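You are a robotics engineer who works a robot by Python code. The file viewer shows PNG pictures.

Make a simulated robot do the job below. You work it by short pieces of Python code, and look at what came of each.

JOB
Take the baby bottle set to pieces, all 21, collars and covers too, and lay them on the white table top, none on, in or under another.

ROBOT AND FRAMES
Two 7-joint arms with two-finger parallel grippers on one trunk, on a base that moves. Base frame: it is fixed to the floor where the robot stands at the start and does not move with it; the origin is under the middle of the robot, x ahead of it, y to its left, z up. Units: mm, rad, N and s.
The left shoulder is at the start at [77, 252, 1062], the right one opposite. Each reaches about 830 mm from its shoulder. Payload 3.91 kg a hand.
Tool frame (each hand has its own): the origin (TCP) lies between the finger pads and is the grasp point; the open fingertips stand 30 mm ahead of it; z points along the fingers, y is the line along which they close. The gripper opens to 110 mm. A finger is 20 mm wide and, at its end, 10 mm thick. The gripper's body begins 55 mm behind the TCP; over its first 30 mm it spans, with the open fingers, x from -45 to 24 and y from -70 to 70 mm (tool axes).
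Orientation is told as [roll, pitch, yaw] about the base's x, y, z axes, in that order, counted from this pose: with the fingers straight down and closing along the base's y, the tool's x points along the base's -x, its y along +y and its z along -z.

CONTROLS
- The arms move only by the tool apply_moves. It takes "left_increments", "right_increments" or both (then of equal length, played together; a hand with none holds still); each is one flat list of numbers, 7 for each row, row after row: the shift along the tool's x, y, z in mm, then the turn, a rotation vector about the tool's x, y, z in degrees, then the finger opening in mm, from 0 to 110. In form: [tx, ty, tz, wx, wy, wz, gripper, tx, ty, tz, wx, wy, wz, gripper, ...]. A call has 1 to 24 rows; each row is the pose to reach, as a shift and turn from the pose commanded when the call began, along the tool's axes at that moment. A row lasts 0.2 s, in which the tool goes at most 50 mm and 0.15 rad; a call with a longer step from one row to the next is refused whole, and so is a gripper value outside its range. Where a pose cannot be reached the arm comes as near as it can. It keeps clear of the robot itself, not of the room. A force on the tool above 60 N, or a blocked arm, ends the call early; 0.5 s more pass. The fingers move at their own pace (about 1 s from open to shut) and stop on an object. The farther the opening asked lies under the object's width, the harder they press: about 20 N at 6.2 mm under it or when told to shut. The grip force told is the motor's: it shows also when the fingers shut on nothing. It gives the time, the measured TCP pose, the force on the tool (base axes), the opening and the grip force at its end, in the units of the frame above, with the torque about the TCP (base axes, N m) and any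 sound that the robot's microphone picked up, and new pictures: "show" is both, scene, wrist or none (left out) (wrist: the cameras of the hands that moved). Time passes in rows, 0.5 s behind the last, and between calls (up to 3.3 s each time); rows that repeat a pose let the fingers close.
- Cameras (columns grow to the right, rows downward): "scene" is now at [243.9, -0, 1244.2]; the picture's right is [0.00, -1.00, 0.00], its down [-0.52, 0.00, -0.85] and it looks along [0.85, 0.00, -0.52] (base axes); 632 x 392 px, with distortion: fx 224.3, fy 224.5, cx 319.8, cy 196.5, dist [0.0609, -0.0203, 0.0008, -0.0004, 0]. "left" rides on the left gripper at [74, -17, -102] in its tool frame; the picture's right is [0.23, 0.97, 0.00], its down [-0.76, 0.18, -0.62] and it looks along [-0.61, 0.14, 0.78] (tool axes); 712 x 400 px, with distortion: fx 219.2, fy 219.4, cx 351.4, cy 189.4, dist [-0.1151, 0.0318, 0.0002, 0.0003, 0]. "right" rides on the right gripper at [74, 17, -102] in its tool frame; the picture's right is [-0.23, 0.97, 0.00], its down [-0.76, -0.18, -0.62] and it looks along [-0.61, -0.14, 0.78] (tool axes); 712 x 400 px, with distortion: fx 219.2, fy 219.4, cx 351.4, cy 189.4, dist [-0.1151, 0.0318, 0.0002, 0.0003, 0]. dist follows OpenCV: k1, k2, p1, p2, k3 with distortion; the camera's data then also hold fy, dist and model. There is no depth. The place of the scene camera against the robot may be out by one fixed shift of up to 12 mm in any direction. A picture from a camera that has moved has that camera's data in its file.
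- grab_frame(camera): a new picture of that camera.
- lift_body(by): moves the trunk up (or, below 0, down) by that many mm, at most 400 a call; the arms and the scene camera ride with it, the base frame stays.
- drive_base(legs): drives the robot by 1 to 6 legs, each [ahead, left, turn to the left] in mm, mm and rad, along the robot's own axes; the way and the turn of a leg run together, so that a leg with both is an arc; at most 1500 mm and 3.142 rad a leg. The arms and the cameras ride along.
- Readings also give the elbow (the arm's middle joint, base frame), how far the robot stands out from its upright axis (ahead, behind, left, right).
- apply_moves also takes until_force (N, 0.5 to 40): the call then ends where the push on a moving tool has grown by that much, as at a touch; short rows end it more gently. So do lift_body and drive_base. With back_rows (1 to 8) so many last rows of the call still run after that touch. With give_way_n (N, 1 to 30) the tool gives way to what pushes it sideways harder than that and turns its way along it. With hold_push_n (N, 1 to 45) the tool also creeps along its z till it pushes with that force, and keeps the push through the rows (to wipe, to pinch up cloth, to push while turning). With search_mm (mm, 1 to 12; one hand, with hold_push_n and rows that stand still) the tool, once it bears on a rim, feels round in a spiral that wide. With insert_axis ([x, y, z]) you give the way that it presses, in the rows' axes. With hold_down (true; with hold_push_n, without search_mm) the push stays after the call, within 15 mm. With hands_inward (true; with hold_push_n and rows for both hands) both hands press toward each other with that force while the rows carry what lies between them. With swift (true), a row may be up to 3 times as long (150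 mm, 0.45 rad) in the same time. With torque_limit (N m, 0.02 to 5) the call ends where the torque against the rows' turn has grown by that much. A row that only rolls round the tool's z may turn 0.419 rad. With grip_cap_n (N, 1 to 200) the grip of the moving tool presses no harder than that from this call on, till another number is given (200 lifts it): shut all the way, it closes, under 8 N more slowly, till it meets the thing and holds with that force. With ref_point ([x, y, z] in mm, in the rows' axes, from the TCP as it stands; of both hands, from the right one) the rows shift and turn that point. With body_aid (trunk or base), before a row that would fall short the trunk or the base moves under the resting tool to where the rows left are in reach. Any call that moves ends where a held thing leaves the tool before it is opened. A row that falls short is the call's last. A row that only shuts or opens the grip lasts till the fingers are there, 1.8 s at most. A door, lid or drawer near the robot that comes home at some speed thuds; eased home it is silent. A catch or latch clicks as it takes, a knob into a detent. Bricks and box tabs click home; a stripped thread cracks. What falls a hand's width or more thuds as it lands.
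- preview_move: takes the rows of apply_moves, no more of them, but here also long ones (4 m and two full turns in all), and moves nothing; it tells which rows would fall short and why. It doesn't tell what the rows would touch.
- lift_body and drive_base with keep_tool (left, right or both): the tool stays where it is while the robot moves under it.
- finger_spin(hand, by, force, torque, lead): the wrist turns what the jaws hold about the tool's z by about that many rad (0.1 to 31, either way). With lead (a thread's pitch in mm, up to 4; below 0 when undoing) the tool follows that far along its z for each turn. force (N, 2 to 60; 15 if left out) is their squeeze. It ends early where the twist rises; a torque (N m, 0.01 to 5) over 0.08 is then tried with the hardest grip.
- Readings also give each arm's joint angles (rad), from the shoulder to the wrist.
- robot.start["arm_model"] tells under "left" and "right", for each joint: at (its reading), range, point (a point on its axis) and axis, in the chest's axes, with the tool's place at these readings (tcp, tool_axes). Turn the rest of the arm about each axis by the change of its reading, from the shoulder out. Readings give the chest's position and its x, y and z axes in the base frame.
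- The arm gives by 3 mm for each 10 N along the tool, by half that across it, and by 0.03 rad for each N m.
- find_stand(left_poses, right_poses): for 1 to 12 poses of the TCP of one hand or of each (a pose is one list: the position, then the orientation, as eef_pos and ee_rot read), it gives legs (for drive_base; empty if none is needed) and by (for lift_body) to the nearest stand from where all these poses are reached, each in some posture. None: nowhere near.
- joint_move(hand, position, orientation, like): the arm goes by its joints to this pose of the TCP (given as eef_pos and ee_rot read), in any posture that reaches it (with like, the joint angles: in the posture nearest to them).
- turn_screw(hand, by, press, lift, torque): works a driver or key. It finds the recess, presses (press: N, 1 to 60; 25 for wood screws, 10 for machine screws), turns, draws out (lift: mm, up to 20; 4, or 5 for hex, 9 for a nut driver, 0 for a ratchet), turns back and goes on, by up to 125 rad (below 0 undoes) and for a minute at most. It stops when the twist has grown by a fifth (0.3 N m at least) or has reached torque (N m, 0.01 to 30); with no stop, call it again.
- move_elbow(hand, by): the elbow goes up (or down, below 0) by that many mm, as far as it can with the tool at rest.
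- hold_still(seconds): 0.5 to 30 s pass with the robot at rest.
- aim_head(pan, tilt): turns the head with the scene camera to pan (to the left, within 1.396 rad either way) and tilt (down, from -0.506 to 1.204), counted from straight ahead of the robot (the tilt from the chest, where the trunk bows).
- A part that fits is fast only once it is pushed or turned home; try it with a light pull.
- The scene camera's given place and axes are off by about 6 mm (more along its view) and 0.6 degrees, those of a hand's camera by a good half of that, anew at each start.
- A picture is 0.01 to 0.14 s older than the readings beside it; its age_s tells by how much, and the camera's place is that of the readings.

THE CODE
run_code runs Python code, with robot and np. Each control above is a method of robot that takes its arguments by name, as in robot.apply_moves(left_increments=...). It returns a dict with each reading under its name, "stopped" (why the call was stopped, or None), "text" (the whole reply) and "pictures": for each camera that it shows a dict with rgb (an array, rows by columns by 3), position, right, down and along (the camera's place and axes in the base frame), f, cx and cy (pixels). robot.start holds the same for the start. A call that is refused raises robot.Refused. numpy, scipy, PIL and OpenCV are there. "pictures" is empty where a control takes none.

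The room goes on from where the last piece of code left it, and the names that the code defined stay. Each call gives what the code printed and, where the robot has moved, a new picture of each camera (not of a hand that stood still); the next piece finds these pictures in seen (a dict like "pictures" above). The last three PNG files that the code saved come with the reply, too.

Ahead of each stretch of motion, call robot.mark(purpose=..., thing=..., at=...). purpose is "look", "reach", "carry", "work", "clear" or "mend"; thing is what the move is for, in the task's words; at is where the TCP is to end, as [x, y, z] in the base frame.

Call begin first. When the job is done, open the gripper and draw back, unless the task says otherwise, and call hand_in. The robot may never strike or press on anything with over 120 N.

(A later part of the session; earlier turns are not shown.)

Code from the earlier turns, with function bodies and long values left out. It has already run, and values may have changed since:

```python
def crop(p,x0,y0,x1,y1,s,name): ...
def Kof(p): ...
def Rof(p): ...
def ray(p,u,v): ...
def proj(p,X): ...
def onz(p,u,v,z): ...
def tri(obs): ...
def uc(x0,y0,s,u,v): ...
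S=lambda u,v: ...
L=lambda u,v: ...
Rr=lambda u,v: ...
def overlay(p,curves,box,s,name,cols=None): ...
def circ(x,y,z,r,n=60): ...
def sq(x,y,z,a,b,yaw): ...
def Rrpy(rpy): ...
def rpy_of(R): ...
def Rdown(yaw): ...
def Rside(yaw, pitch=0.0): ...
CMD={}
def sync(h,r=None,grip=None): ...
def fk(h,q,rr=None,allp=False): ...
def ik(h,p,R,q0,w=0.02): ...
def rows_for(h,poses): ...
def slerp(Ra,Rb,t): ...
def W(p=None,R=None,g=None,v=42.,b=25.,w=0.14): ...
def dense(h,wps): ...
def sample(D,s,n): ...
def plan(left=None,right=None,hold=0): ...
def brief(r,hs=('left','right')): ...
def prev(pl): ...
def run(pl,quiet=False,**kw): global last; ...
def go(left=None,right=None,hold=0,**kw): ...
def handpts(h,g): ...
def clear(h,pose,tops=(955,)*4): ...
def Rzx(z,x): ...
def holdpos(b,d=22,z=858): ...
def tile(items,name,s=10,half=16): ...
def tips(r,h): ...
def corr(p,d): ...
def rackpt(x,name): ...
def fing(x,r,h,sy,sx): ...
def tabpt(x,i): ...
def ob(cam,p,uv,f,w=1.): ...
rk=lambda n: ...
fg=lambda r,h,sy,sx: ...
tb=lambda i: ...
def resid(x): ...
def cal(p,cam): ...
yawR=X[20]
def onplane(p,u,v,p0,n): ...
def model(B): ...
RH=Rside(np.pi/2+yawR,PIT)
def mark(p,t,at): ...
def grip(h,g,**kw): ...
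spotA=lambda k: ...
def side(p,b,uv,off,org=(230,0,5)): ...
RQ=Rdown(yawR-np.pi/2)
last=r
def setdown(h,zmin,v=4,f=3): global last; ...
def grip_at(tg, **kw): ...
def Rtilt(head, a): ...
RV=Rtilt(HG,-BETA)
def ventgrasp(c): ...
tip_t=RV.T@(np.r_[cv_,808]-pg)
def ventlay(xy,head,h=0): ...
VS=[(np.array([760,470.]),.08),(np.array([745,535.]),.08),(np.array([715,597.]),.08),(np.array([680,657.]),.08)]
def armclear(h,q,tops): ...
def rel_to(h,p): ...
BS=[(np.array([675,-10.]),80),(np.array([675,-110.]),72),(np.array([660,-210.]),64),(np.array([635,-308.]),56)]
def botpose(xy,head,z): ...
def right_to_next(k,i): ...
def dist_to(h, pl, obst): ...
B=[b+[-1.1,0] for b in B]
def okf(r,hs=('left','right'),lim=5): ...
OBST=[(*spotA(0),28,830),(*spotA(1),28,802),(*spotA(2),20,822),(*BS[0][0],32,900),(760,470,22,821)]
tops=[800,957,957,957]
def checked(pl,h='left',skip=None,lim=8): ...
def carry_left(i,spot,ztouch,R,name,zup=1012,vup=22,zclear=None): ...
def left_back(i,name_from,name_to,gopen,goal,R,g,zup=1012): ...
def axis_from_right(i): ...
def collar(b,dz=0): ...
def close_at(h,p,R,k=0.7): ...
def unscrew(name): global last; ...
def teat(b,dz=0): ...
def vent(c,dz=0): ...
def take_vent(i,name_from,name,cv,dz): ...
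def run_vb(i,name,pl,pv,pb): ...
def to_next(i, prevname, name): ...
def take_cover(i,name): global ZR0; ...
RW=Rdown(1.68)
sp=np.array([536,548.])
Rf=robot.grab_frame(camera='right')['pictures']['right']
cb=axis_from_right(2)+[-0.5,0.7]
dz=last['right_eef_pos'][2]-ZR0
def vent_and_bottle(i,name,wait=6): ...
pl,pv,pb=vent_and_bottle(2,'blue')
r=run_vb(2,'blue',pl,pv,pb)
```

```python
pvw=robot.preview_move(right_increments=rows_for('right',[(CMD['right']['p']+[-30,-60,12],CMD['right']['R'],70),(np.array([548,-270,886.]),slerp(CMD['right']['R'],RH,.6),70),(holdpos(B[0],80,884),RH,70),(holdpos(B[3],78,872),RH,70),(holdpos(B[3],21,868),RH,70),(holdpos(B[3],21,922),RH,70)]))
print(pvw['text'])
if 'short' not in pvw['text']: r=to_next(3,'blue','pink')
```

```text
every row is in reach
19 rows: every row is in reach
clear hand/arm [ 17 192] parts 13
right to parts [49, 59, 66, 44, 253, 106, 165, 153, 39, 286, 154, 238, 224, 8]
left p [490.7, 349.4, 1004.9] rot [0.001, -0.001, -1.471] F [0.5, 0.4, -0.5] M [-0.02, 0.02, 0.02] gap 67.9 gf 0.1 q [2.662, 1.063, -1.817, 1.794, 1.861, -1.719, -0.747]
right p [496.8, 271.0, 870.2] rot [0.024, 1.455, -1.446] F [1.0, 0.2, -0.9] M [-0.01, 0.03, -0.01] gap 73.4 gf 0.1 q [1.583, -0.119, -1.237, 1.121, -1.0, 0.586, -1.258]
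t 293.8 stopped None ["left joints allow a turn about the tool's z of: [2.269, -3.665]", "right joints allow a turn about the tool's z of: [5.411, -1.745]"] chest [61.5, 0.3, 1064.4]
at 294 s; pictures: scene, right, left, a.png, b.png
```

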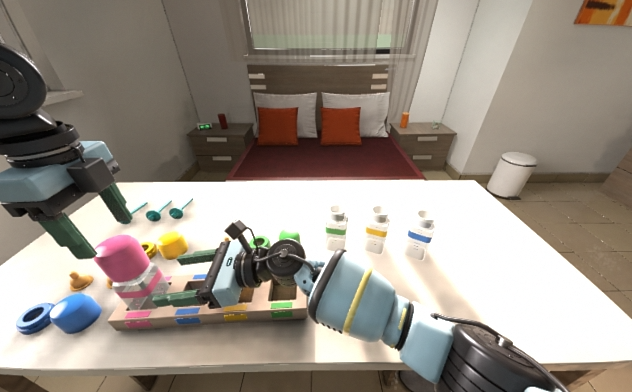

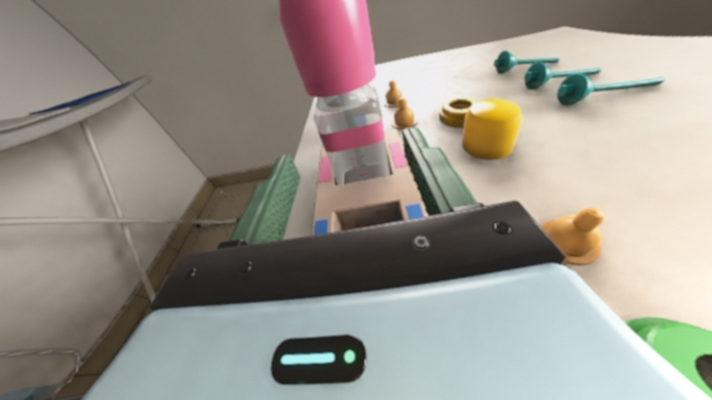

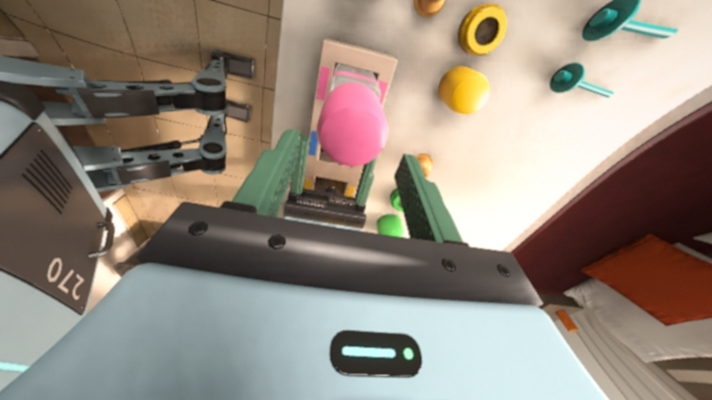

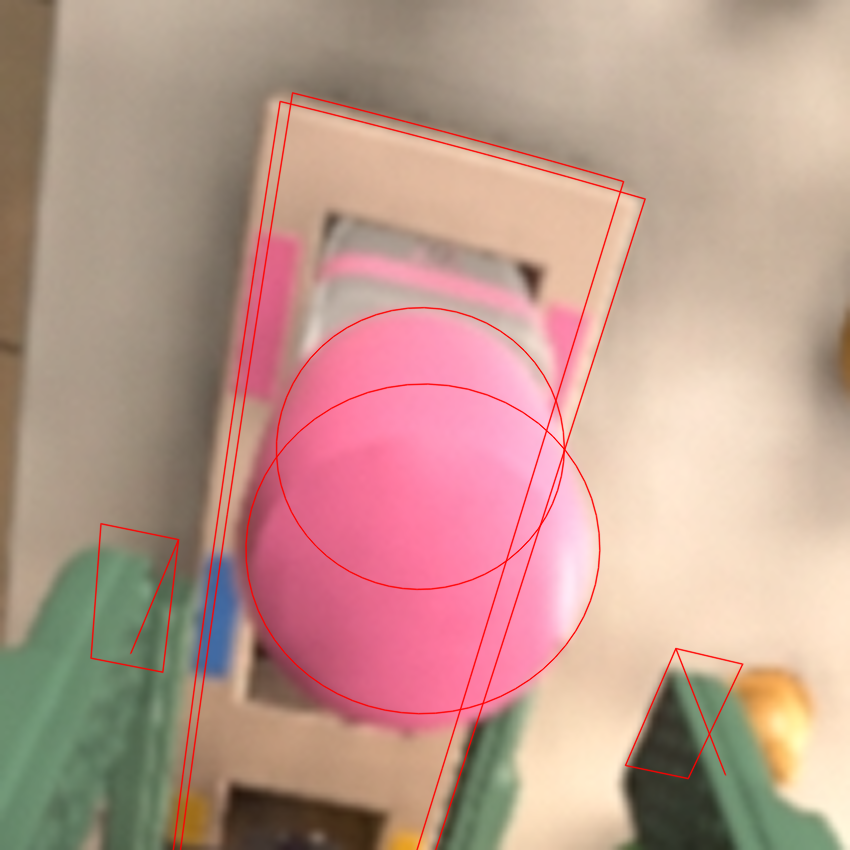

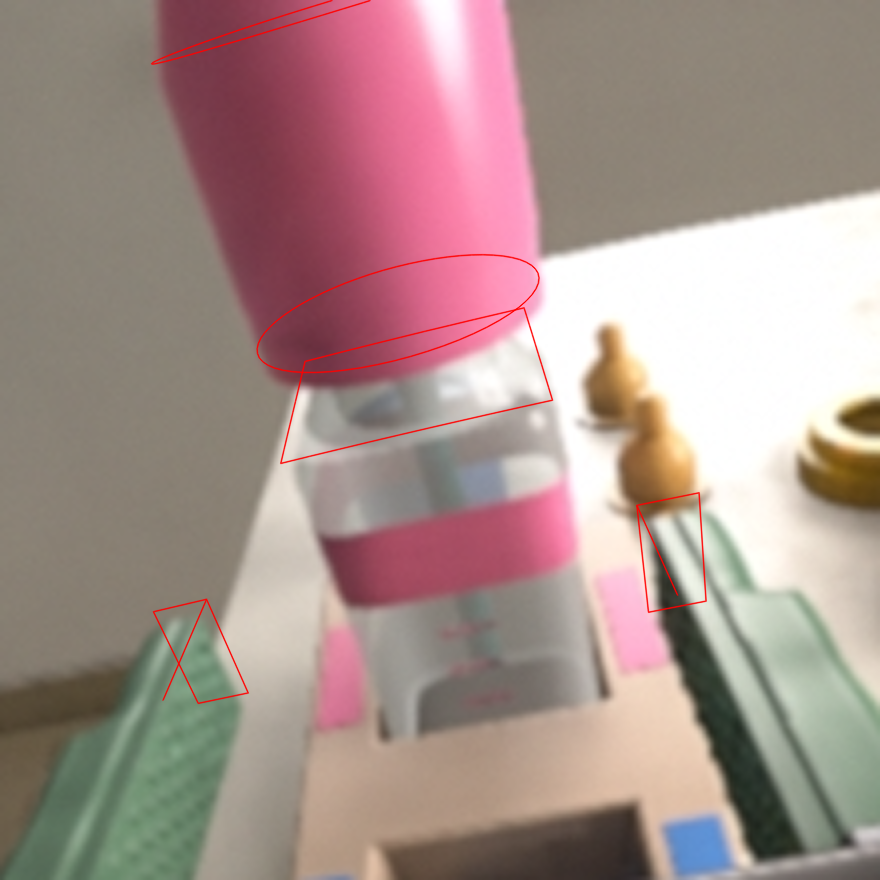

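```python
B[3]=B[3]+[-0.3,-0.3]
r=take_cover(3,'pink')
```

```text
left p [491.2, 352.4, 942.8] rot [0.001, -0.003, -1.471] F [0.2, 1.0, -0.1] M [-0.01, -0.02, 0.0] gap 67.9 gf 0.0 q [2.585, 1.1, -1.894, 1.862, 1.782, -1.585, -0.738]
right p [493.8, 328.2, 867.0] rot [0.012, 1.452, -1.453] F [0.5, 0.8, -0.7] M [0.0, 0.02, 0.0] gap 70.2 gf 0.0 q [1.676, -0.305, -1.37, 0.85, -0.7, 0.553, -1.477]
t 295.8 stopped None ["left joints allow a turn about the tool's z of: [2.269, -3.665]", "right joints allow a turn about the tool's z of: [2.269, -0.698]"] chest [61.3, 1.0, 1064.8]
errors [-0.47 -1.21  0.2 ] [-0.93  2.1   1.  ]
left p [491.3, 352.4, 942.8] rot [0.001, -0.003, -1.471] F [-0.4, 0.3, 0.5] M [-0.02, 0.0, 0.01] gap 55.2 gf 19.9 q [2.585, 1.1, -1.894, 1.862, 1.782, -1.585, -0.738]
right p [493.9, 328.3, 867.1] rot [0.017, 1.453, -1.453] F [0.9, -0.1, -0.1] M [0.02, -0.03, -0.03] gap 50.5 gf 20.0 q [1.676, -0.305, -1.368, 0.85, -0.7, 0.552, -1.477]
t 296.8 stopped None ["left joints allow a turn about the tool's z of: [2.269, -3.665]", "right joints allow a turn about the tool's z of: [2.269, -0.698]"] chest [61.3, 1.1, 1064.8]
left p [491.4, 351.1, 960.7] rot [0.001, -0.003, -1.471] F [-0.1, 0.7, 0.4] M [0.0, 0.01, -0.01] gap 55.2 gf 19.6 q [2.606, 1.087, -1.868, 1.84, 1.806, -1.623, -0.742]
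t 298.2 stopped None ["left joints allow a turn about the tool's z of: [2.269, -3.665]", 'heard: pop'] chest [61.3, 1.1, 1064.8]
right p [493.9, 328.2, 867.1] rot [0.015, 1.453, -1.454] F [0.3, 0.6, 0.2] M [0.0, 0.04, 0.01] gap 50.5 gf 19.6 q [1.676, -0.305, -1.368, 0.85, -0.7, 0.552, -1.477]
t 298.2 stopped None ["left joints allow a turn about the tool's z of: [2.269, -3.665]", 'heard: pop'] chest [61.3, 1.1, 1064.8]
at 298 s; pictures: scene, right, left
```

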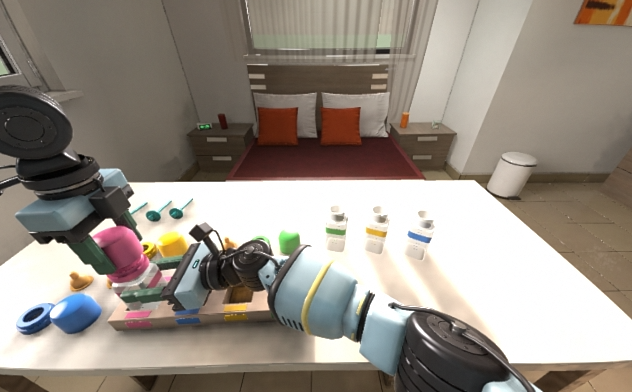

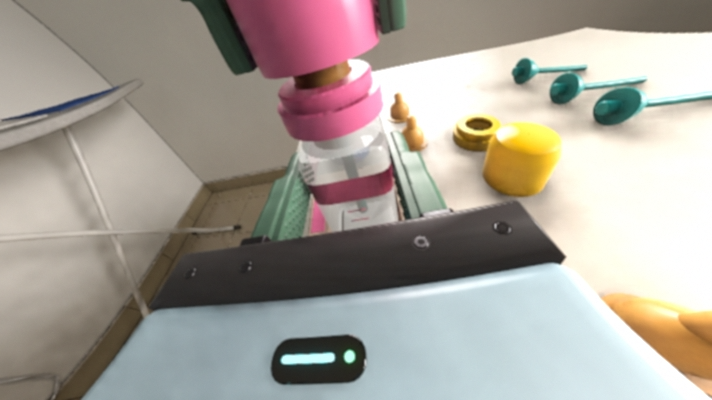

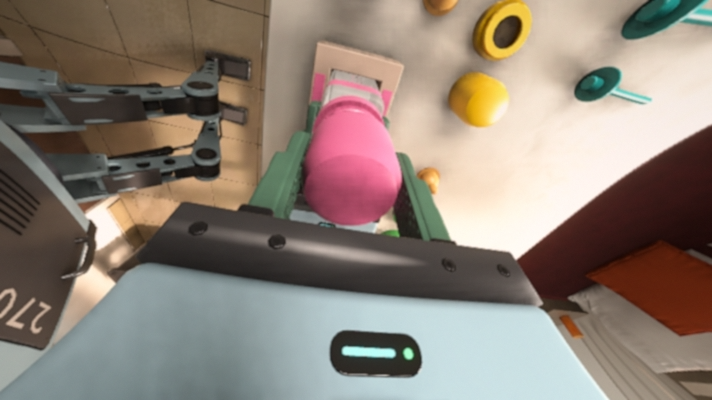

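```python
sp=np.array([450,636.])
r=carry_left(3,sp,816,RQ,"pink cover")
cb=axis_from_right(3); dz=last['right_eef_pos'][2]-ZR0; print(cb,dz)
Rc_=robot.grab_frame(camera='right')['pictures']['right']
overlay(cal(Rc_,'right'),collar(cb,dz),(230,0,450,220),4,'a.png')
crop(robot.grab_frame(camera='left')['pictures']['left'],0,0,712,400,1,'c.png')
r=left_back(3,"pink cover","pink collar",68,np.r_[cb,929.5+dz],RQ,67)
OBST.append((*sp,28,830))
Ld=robot.grab_frame(camera='left')['pictures']['left']
overlay(cal(Ld,'left'),collar(cb,dz)+tips(last,'left'),(280,90,430,230),6,'b.png')
```

```text
15 rows: every row is in reach
clear hand/arm [149 201] parts 40
left p [453.8, 634.4, 818.7] rot [0.001, -0.003, -1.471] F [0.2, 0.4, -1.6] M [0.0, -0.02, -0.01] gap 55.2 gf 20.0 q [2.342, 1.429, -1.946, 1.353, 1.641, -1.401, -1.559]
t 301.6 stopped None ["left joints allow a turn about the tool's z of: [1.396, -4.538]"] chest [61.7, 0.4, 1065.5]
setdown left [453.1, 634.5, 813.0] [-0.3, 0.6, 0.7] 55.2 touch []
[491.51 351.27] 0.0
16 rows: every row is in reach
clear hand/arm [112 161] parts 47
left p [490.6, 349.6, 929.4] rot [0.003, -0.003, -1.467] F [0.0, -0.5, -0.2] M [0.03, 0.03, 0.0] gap 67.2 gf 0.1 q [2.457, 1.11, -1.763, 1.869, 1.728, -1.613, -0.717]
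t 307.3 stopped None ["left joints allow a turn about the tool's z of: [2.269, -3.665]"] chest [62.1, 0.1, 1062.7]
at 307 s; pictures: scene, left, a.png, c.png, b.png
```

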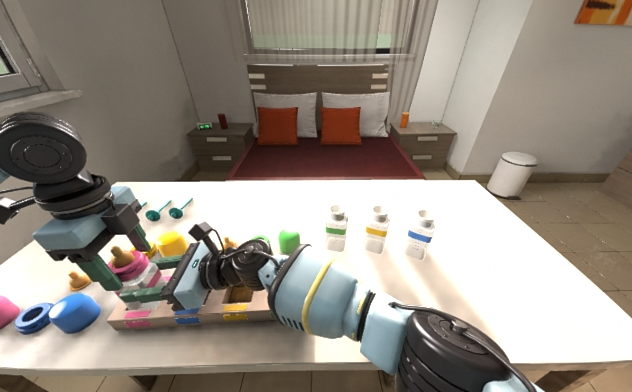

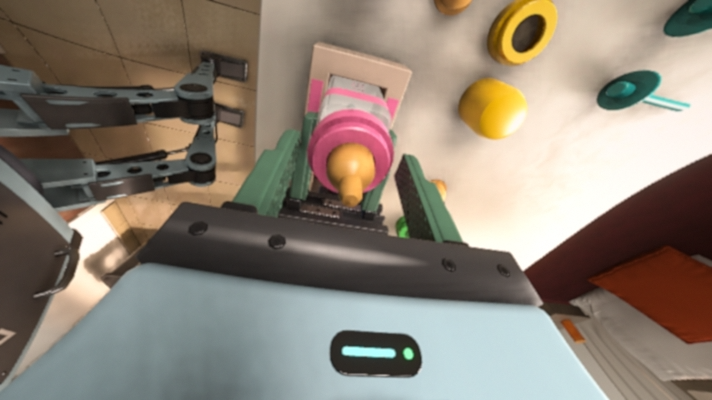

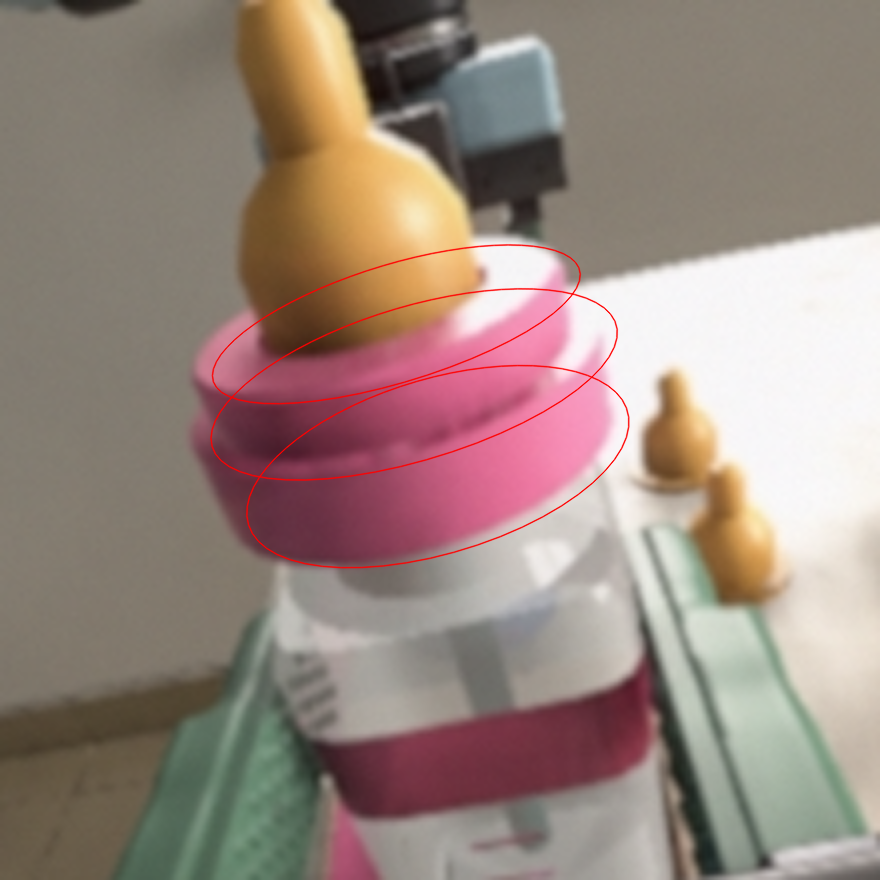

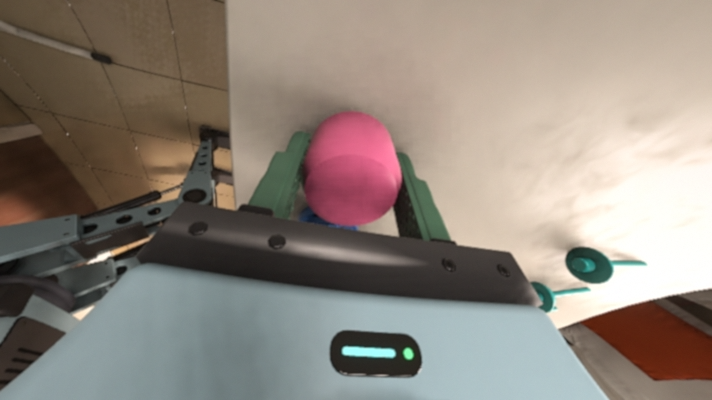

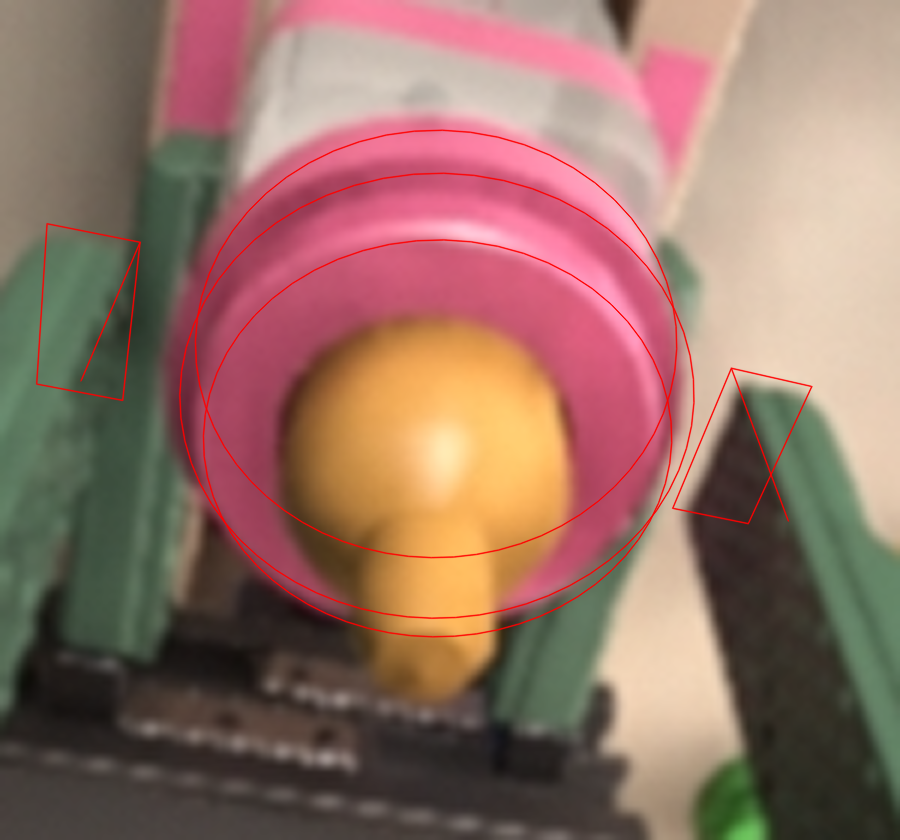

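```python
cb=np.array([489.4,353.0])
r=close_at('left',np.r_[cb,929.8],RQ,k=.75)
r=unscrew("pink collar")
crop(robot.grab_frame(camera='right')['pictures']['right'],210,0,450,220,3,'a.png')
```

```text
left p [490.7, 351.3, 930.7] rot [0.001, -0.003, -1.469] F [0.2, 0.4, -0.7] M [-0.03, 0.0, -0.02] gap 53.9 gf 20.3 q [2.457, 1.117, -1.777, 1.868, 1.728, -1.606, -0.728]
t 308.5 stopped None ["left joints allow a turn about the tool's z of: [2.269, -3.665]"] chest [61.2, 0.1, 1066.8]
left p [490.4, 352.4, 941.1] rot [-0.002, -0.004, 1.848] F [0.1, -0.7, -0.8] M [0.0, 0.01, -0.04] gap 53.9 gf 19.9 q [1.998, 1.084, -1.157, 1.861, 1.587, -1.868, 2.611]
right p [492.4, 328.9, 866.6] rot [-0.013, 1.454, -1.481] F [0.1, -0.7, -1.2] M [0.0, -0.01, 0.02] gap 50.5 gf 19.4 q [1.674, -0.307, -1.367, 0.845, -0.7, 0.555, -1.477]
t 340.3 stopped it has come off its thread and is still held ['fingers rolled: -9.599', 'strokes: 4', 'stopped: it has come off its thread and is still held'] chest [61.6, 0.1, 1065.6]
at 340 s; pictures: scene, left, a.png
```

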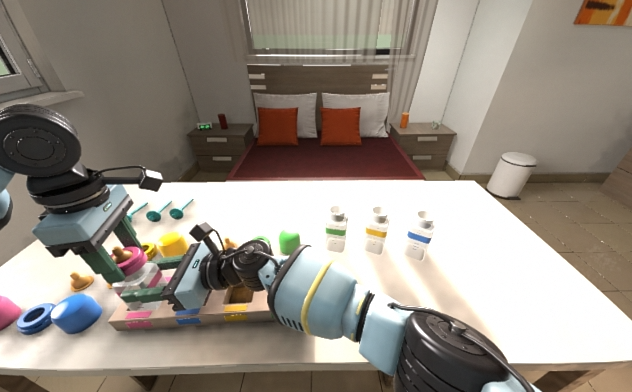

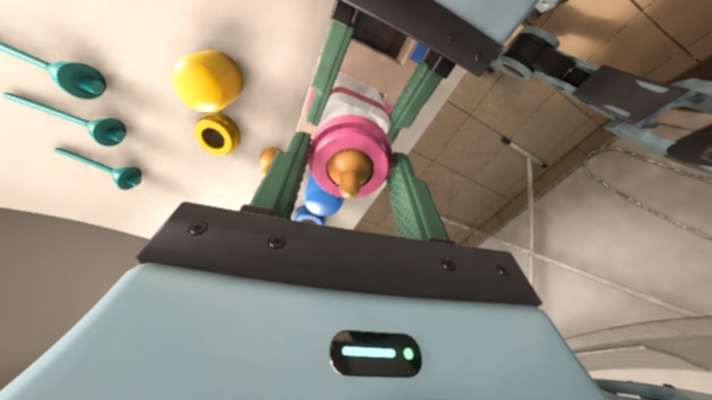

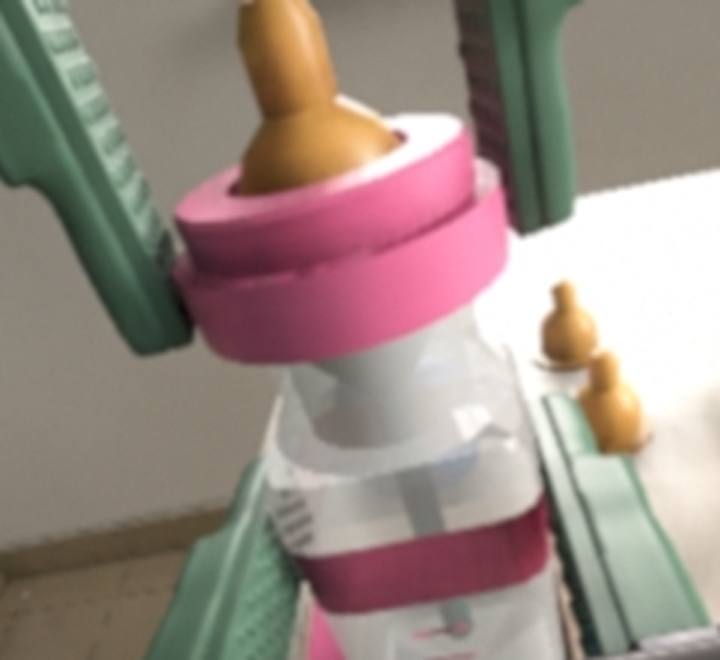

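```python
RW=Rdown(1.68); sp=np.array([544,622.])
r=carry_left(3,sp,814,RW,"pink collar",vup=16)
cb=axis_from_right(3)+[-0.6,1.2]; dz=last['right_eef_pos'][2]-ZR0+0.5; print(cb,dz)
Re=robot.grab_frame(camera='right')['pictures']['right']
overlay(cal(Re,'right'),teat(cb,dz),(230,0,450,220),4,'a.png')
crop(robot.grab_frame(camera='left')['pictures']['left'],0,0,712,400,1,'c.png')
r=left_back(3,"pink collar","pink bottle's teat",66,np.r_[cb,947.5+dz],RW,46)
OBST.append((*sp,28,802))
```

```text
17 rows: every row is in reach
clear hand/arm [127 164] parts 43
left p [545.7, 621.5, 817.0] rot [0.001, 0.001, 1.681] F [0.9, 0.6, 0.0] M [-0.04, 0.01, -0.01] gap 53.9 gf 20.1 q [1.937, 1.114, -1.403, 0.939, 1.508, -1.508, 1.501]
t 344.0 stopped None ["left joints allow a turn about the tool's z of: [4.363, -1.396]"] chest [60.5, 0.5, 1068.9]
setdown left [544.6, 622.6, 811.9] [0.1, -0.2, 0.8] 53.9 touch []
[489.41 352.32] 0.10000000000002274
15 rows: every row is in reach
clear hand/arm [127 170] parts 18
left p [490.2, 354.2, 947.9] rot [-0.002, -0.001, 1.679] F [-0.3, -0.8, -0.7] M [-0.01, -0.03, 0.0] gap 46.1 gf 0.1 q [2.197, 1.112, -1.412, 1.855, 1.655, -1.768, 2.433]
t 349.7 stopped None ["left joints allow a turn about the tool's z of: [5.411, -0.524]"] chest [60.5, -0.6, 1071.8]
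at 350 s; pictures: scene, left, a.png, c.png
```

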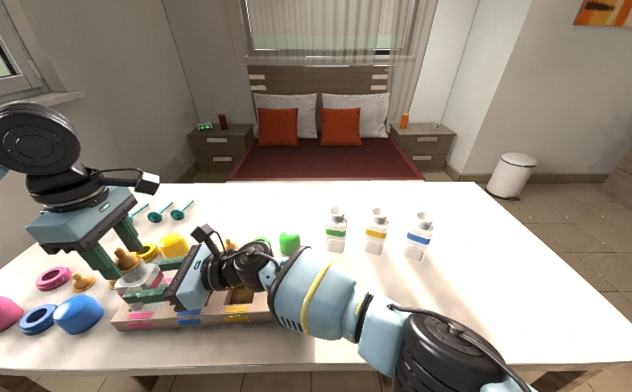

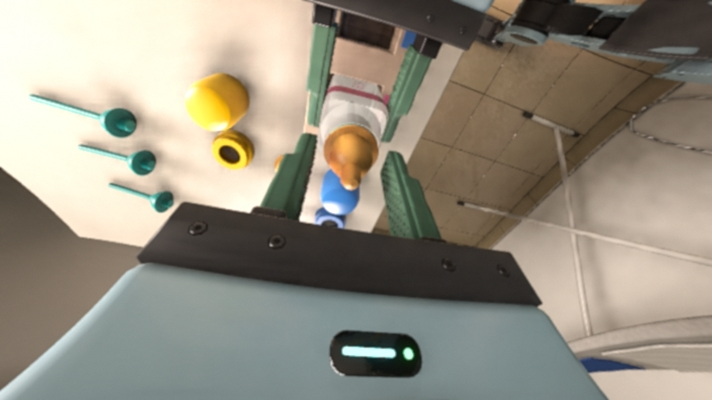

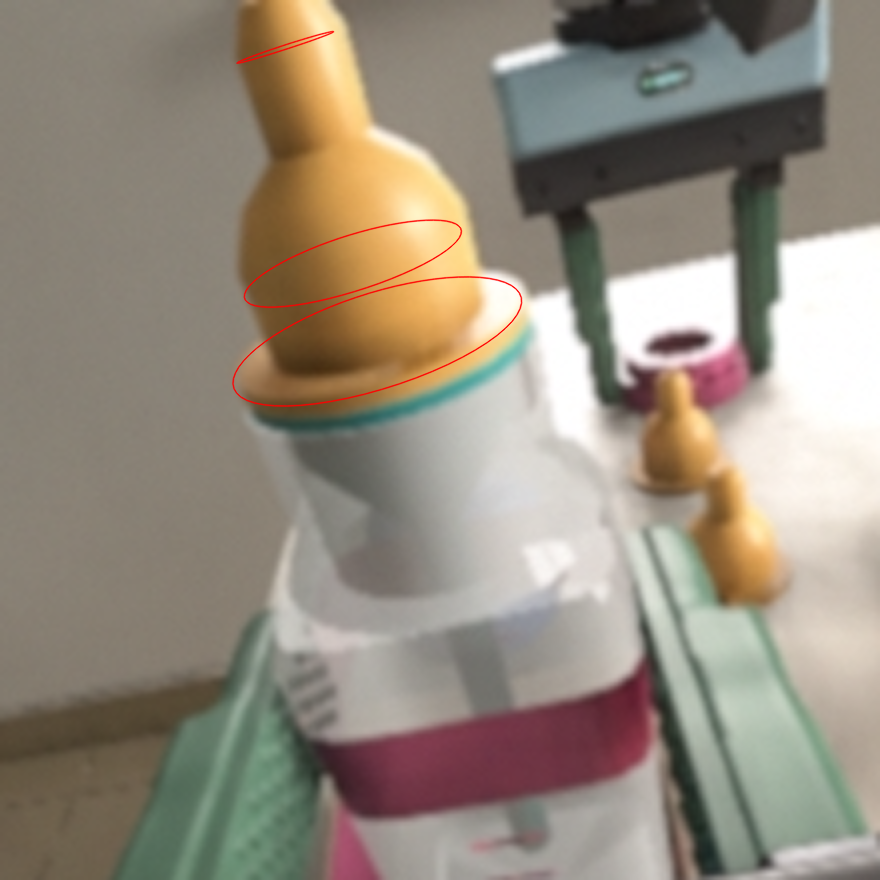

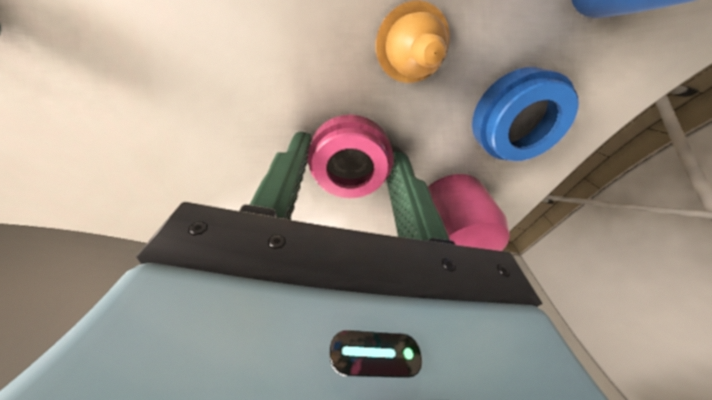

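```python
r=close_at('left',np.r_[cb+[0.3,0.5],947.7],RW)
assert 24<r['left_finger_gap']<30
tops[3]=927
sp=np.array([644,331.])
Xr=CMD['right']['p']+handpts('right',51)@CMD['right']['R'].T
print('hand to hand',min(np.linalg.norm((np.r_[sp,z]+handpts('left',44)@RW.T)[:,None]-Xr[None],axis=2).min() for z in range(815,1000,10)))
r=carry_left(3,sp,816,RW,"pink bottle's teat",vup=18,zup=985)
Rf=robot.grab_frame(camera='right')['pictures']['right']
cb=axis_from_right(3)+[-0.3,1.2]; dz=last['right_eef_pos'][2]-ZR0+0.5; print(cb,dz,last['right_eef_pos'])
overlay(cal(Rf,'right'),vent(cb,dz),(230,0,450,220),4,'a.png')
```

```text
left p [490.3, 354.4, 948.4] rot [-0.002, -0.001, 1.681] F [0.5, -0.1, 0.0] M [0.02, -0.01, 0.02] gap 27.2 gf 20.5 q [2.197, 1.112, -1.41, 1.854, 1.655, -1.77, 2.431]
t 350.7 stopped None ["left joints allow a turn about the tool's z of: [5.411, -0.524]"] chest [60.5, -0.6, 1071.8]
hand to hand 14.586234456095779
11 rows: every row is in reach
clear hand/arm [94 93] parts 32
left p [647.5, 332.6, 823.0] rot [-0.002, -0.001, 1.681] F [0.1, 0.7, -0.5] M [-0.06, 0.0, 0.05] gap 27.1 gf 19.9 q [2.035, 0.668, -1.518, 1.105, 1.501, -1.522, 2.117]
t 353.4 stopped None ["left joints allow a turn about the tool's z of: [5.061, -0.873]"] chest [60.4, -0.2, 1068.6]
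setdown left [644.6, 331.3, 815.0] [0.2, -0.1, -0.4] 27.1 touch []
[489.72 352.32] 0.10000000000002274 [492.3, 328.8, 866.7]
at 355 s; pictures: scene, left, a.png
```

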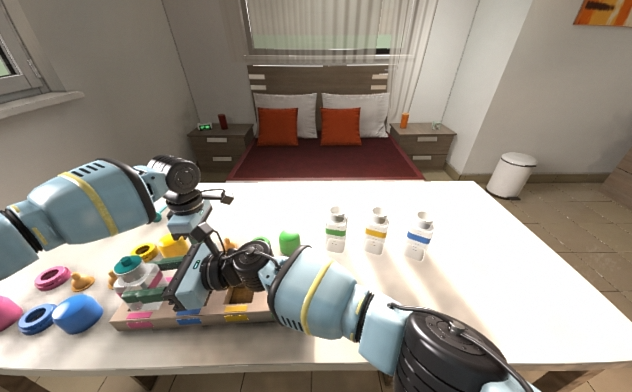

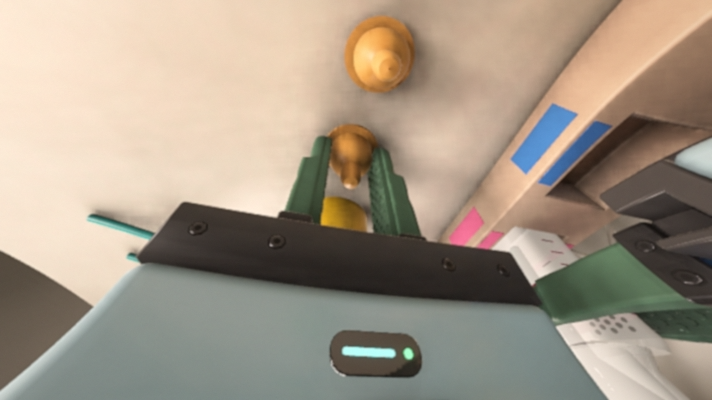

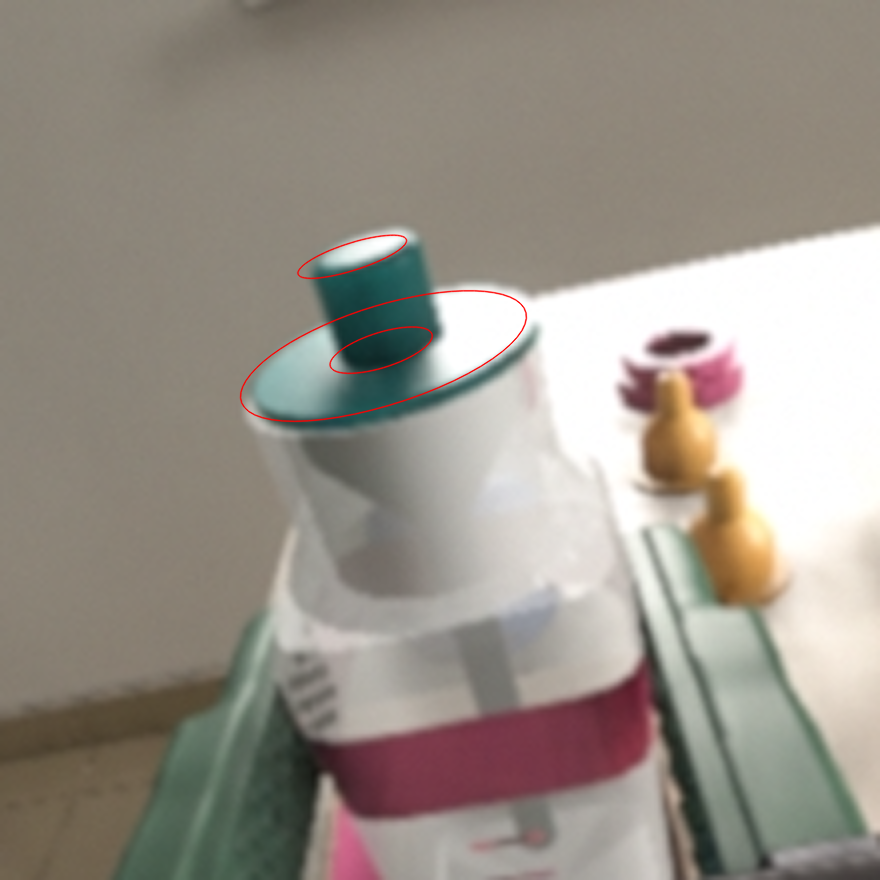

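```python
_checked=checked
def checked(pl,h='left',skip=None,lim=8):
    if len(pl)==1:
        Xr=CMD['right']['p']+handpts('right',51)@CMD['right']['R'].T
        d=min(np.linalg.norm((p+handpts('left',g)@R.T)[:,None]-Xr[None],axis=2).min() for p,R,g in pl['left']); print('hand to hand',round(d)); assert d>10
    return _checked(pl,h,skip,lim)
r=take_vent(3,"pink bottle's teat","pink bottle's vent",cb+[1.4,0],dz)
OBST.append((*sp,20,822))
crop(robot.grab_frame(camera='right')['pictures']['right'],210,0,450,220,3,'a.png')
VS[3]=(np.array([700,670.]),.10)
pl,pv,pb=vent_and_bottle(3,'pink')
for a,b in zip(pl['left'],pl['right']): print(a[0]+a[1]@tip_t,b[0])
```

```text
hand to hand 20
16 rows: every row is in reach
clear hand/arm [ 94 100] parts 35
left p [502.3, 357.5, 956.9] rot [0.003, 0.632, 0.454] F [-0.3, -0.1, 0.2] M [0.02, -0.02, 0.01] gap 32.6 gf 0.1 q [2.519, 0.855, -2.044, 1.279, 2.325, -1.908, 0.862]
t 359.0 stopped None ["left joints allow a turn about the tool's z of: [3.84, -2.269]"] chest [61.6, -0.0, 1066.7]
left p [501.1, 357.2, 945.4] rot [0.002, 0.632, 0.452] F [0.0, -0.3, 0.0] M [-0.02, 0.02, 0.0] gap 25.4 gf 0.0 q [2.494, 0.859, -2.04, 1.286, 2.314, -1.885, 0.857]
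t 360.2 stopped None ["left joints allow a turn about the tool's z of: [3.84, -2.269]"] chest [61.5, -0.1, 1066.7]
want [501.24 357.22 944.34]
left p [501.1, 357.3, 945.4] rot [0.002, 0.632, 0.452] F [-0.5, -0.4, 0.1] M [-0.03, 0.01, 0.03] gap 12.6 gf 20.4 q [2.494, 0.859, -2.04, 1.286, 2.314, -1.885, 0.857]
t 360.7 stopped None ["left joints allow a turn about the tool's z of: [3.84, -2.269]"] chest [61.5, -0.1, 1066.7]
hand to hand 58
20 rows: every row is in reach
clear hand/arm [137 198] parts 25
21 rows: every row is in reach
right hand to parts [71, 80, 59, 46, 248, 109, 150, 112, 52, 281, 98, 183, 175, 44, 318, 253, 245, 73] held bottle to bottles [149, 143, 101]
27
[490.38 352.12 822.97] [493.95 331.75 868.9 ]
[490.38 352.12 849.69] [493.95 331.75 868.9 ]
[490.38 352.12 876.41] [493.95 331.75 868.9 ]
[490.38 352.12 903.12] [493.95 331.75 868.9 ]
[490.38 352.12 929.84] [493.95 331.75 868.9 ]
[517.54 375.35 938.27] [493.95 331.75 868.9 ]
[554.29 406.3  935.79] [493.95 331.75 878.24]
[590.83 436.71 935.59] [493.95 331.75 896.91]
[626.81 466.52 937.46] [494.   331.18 916.21]
[661.13 496.17 938.59] [497.96 291.28 922.  ]
[693.01 525.9  937.18] [502.51 245.31 922.  ]
[721.89 555.86 932.01] [507.07 199.33 922.  ]
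[746.51 585.54 921.75] [511.62 153.36 922.  ]
[764.72 612.43 906.59] [516.18 107.38 922.  ]
[779.6  637.76 889.98] [520.34  61.37 921.89]
[793.13 662.57 873.94] [523.27  15.27 921.45]
[800.79 677.64 852.7 ] [524.97 -30.89 920.68]
[802.06 680.24 828.42] [526.26 -77.07 919.79]
[802.06 680.24 804.56] [ 527.55 -123.24  918.91]
[802.06 680.24 792.64] [ 528.84 -169.41  918.03]
[802.06 680.24 792.64] [ 530.13 -215.59  917.14]
[802.06 680.24 792.64] [ 531.42 -261.76  916.26]
[802.06 680.24 792.64] [ 538.4  -306.56  914.57]
[802.06 680.24 792.64] [ 574.92 -326.41  908.98]
[802.06 680.24 792.64] [ 614.79 -325.6   900.21]
[802.06 680.24 792.64] [ 623.26 -325.41  877.81]
[802.06 680.24 792.64] [ 623.26 -325.41  867.  ]
at 361 s; pictures: scene, left, a.png
```

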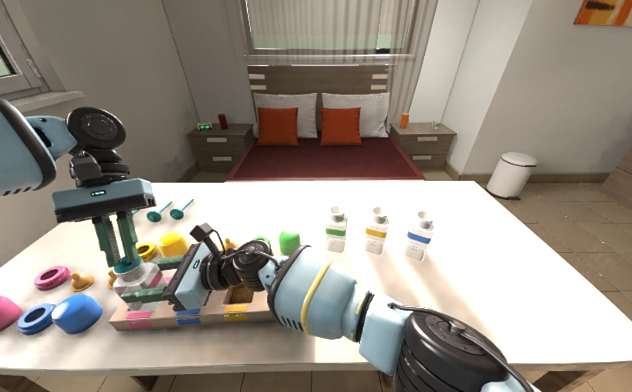

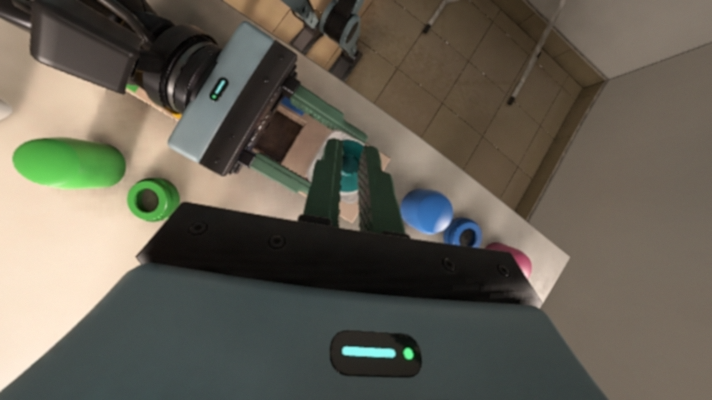

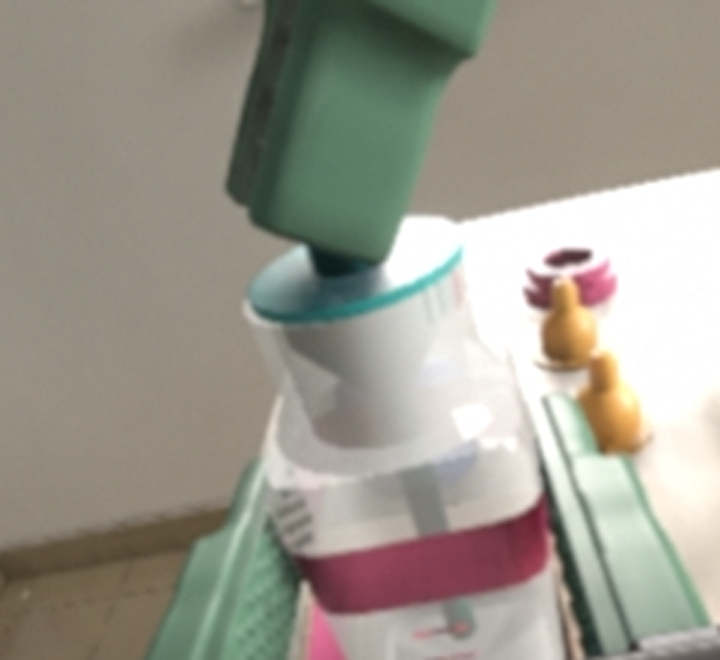

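```python
BS[3]=(np.array([540,-28.]),np.degrees(np.pi/2+yawR))
pb,Rb=botpose(*BS[3],867); r0=CMD['right']['p'].copy()
plR=plan(right=[W(np.r_[r0[:2],922],v=19,b=10),W(np.r_[pb[:2],920],Rb,b=25,v=46),W(pb,v=22)]); pvw=prev(plR)
d=dist_to('right',plR,OBST); print(d); assert min(d)>15 and 'short' not in pvw['text']
cr=CMD['right']; Rr_=[(cr['p'],cr['R'],0)]*6+plR['right']; Ll=pl['left'][:20]; n=max(len(Rr_),len(Ll)); print(n,[a[0] for a in plR['right'][-6:]])
pl2={'left':Ll+[Ll[-1]]*(n-len(Ll)),'right':Rr_+[Rr_[-1]]*(n-len(Rr_))}
r=run_vb(3,'pink',pl2,pv,pb); tops[3]=800
```

```text
14 rows: every row is in reach
[68, 80, 59, 37, 248, 109, 150, 112, 24, 281, 98, 184, 175, 19, 318, 253, 245, 73]
20 [array([527.86,  63.88, 920.59]), array([533.6 ,  18.53, 920.35]), array([539.33, -26.74, 920.03]), array([542.1 , -48.62, 899.96]), array([542.13, -48.89, 877.93]), array([542.13, -48.89, 867.  ])]
left p [670.7, 668.6, 824.9] rot [0.006, -0.772, 0.097] F [0.2, 0.7, 0.3] M [-0.01, 0.0, 0.0] gap 12.7 gf 20.3 q [2.023, 1.049, -1.778, 0.724, 2.07, -0.586, -0.433]
right p [541.1, -53.3, 863.2] rot [-0.01, 1.453, -1.477] F [1.0, 0.2, -0.3] M [0.02, 0.02, 0.02] gap 50.5 gf 19.7 q [1.574, 0.658, -1.227, 1.487, -0.536, 0.906, -1.553]
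t 365.2 stopped None ["left joints allow a turn about the tool's z of: [2.618, -3.665]", "right joints allow a turn about the tool's z of: [5.411, -1.745]"] chest [61.2, 0.7, 1069.0]
setdown left [671.5, 669.8, 814.7] [0.2, -0.1, 0.4] 12.6 touch []
setdown right [539.9, -51.4, 857.1] [0.1, 0.2, 0.3] 50.5 touch []
at 368 s; pictures: scene, right, left
```

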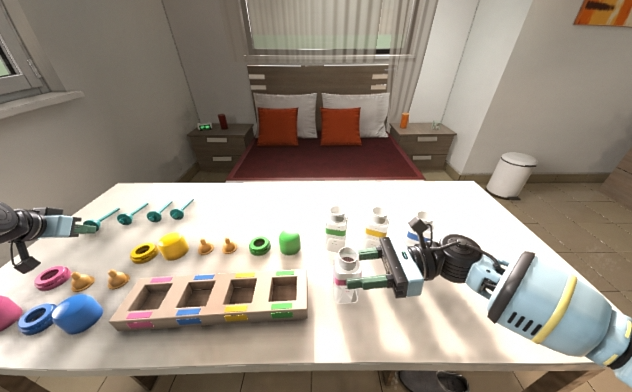

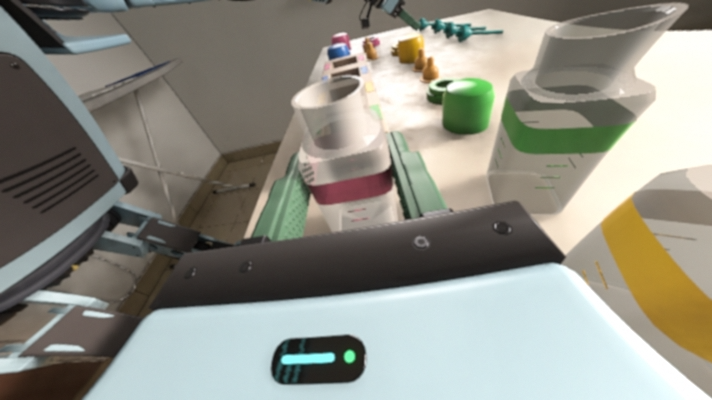

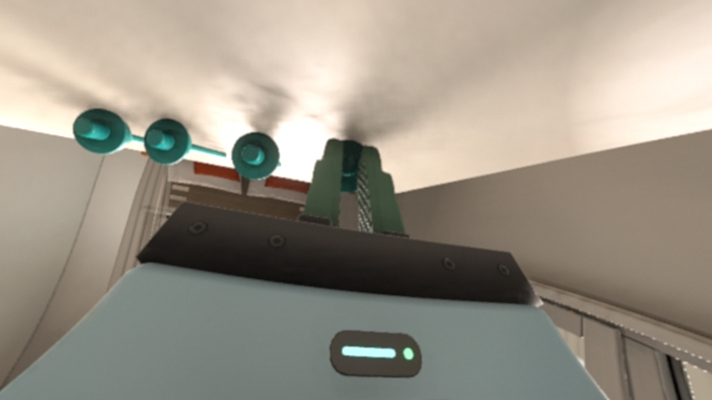

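```python
c=CMD['left']; cr=CMD['right']
mark("clear","pink bottle and its vent",[520,560,1020])
grip(['left','right'],[34,76],quiet=True)
pl=plan(left=[W(c['p']+[-18,-2,34],v=25,b=12),W(c['p']+[-60,-25,140],g=60,b=50),W([520,560,1020],Rtilt(.1,np.radians(20)),100)],
        right=[W(cr['p']+[0,-8,105],v=28,b=25),W([480,-170,1010],g=100)])
pvw=prev(pl); dl=dist_to('left',pl,OBST); dr=dist_to('right',pl,OBST+[(*BS[3][0],28,900)]); print(dl,dr)
assert 'short' not in pvw['text'] and min(dl)>5 and min(dr)>=3
r=run(pl)
r=robot.hold_still(seconds=2.0); last=r
Sf=robot.grab_frame(camera='scene')['pictures']['scene']
crop(Sf,0,180,240,350,5,'a.png'); crop(Sf,220,180,460,350,5,'b.png')
```

```text
9 rows: every row is in reach
[413, 359, 292, 505, 155, 165, 104, 114, 601, 96, 126, 78, 48, 696, 29, 39, 24, 243] [124, 196, 272, 56, 495, 391, 463, 475, 25, 552, 476, 559, 547, 21, 617, 634, 614, 334, 10]
left p [523.0, 560.0, 1021.8] rot [0.001, -0.346, 0.103] F [-0.8, 0.1, -0.2] M [0.0, -0.03, -0.01] gap 100.4 gf 0.0 q [2.648, 1.356, -1.756, 1.517, 1.571, -1.553, 0.255]
right p [481.0, -175.4, 1010.8] rot [-0.012, 1.459, -1.477] F [-0.5, -0.1, 0.2] M [-0.01, 0.01, -0.01] gap 100.1 gf 0.0 q [1.682, 1.084, -1.068, 1.834, -0.401, 1.018, -1.328]
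t 371.7 stopped None ["left joints allow a turn about the tool's z of: [3.142, -2.618]", "right joints allow a turn about the tool's z of: [5.061, -2.269]"] chest [60.8, -0.1, 1069.5]
at 374 s; pictures: scene, right, left, a.png, b.png
```

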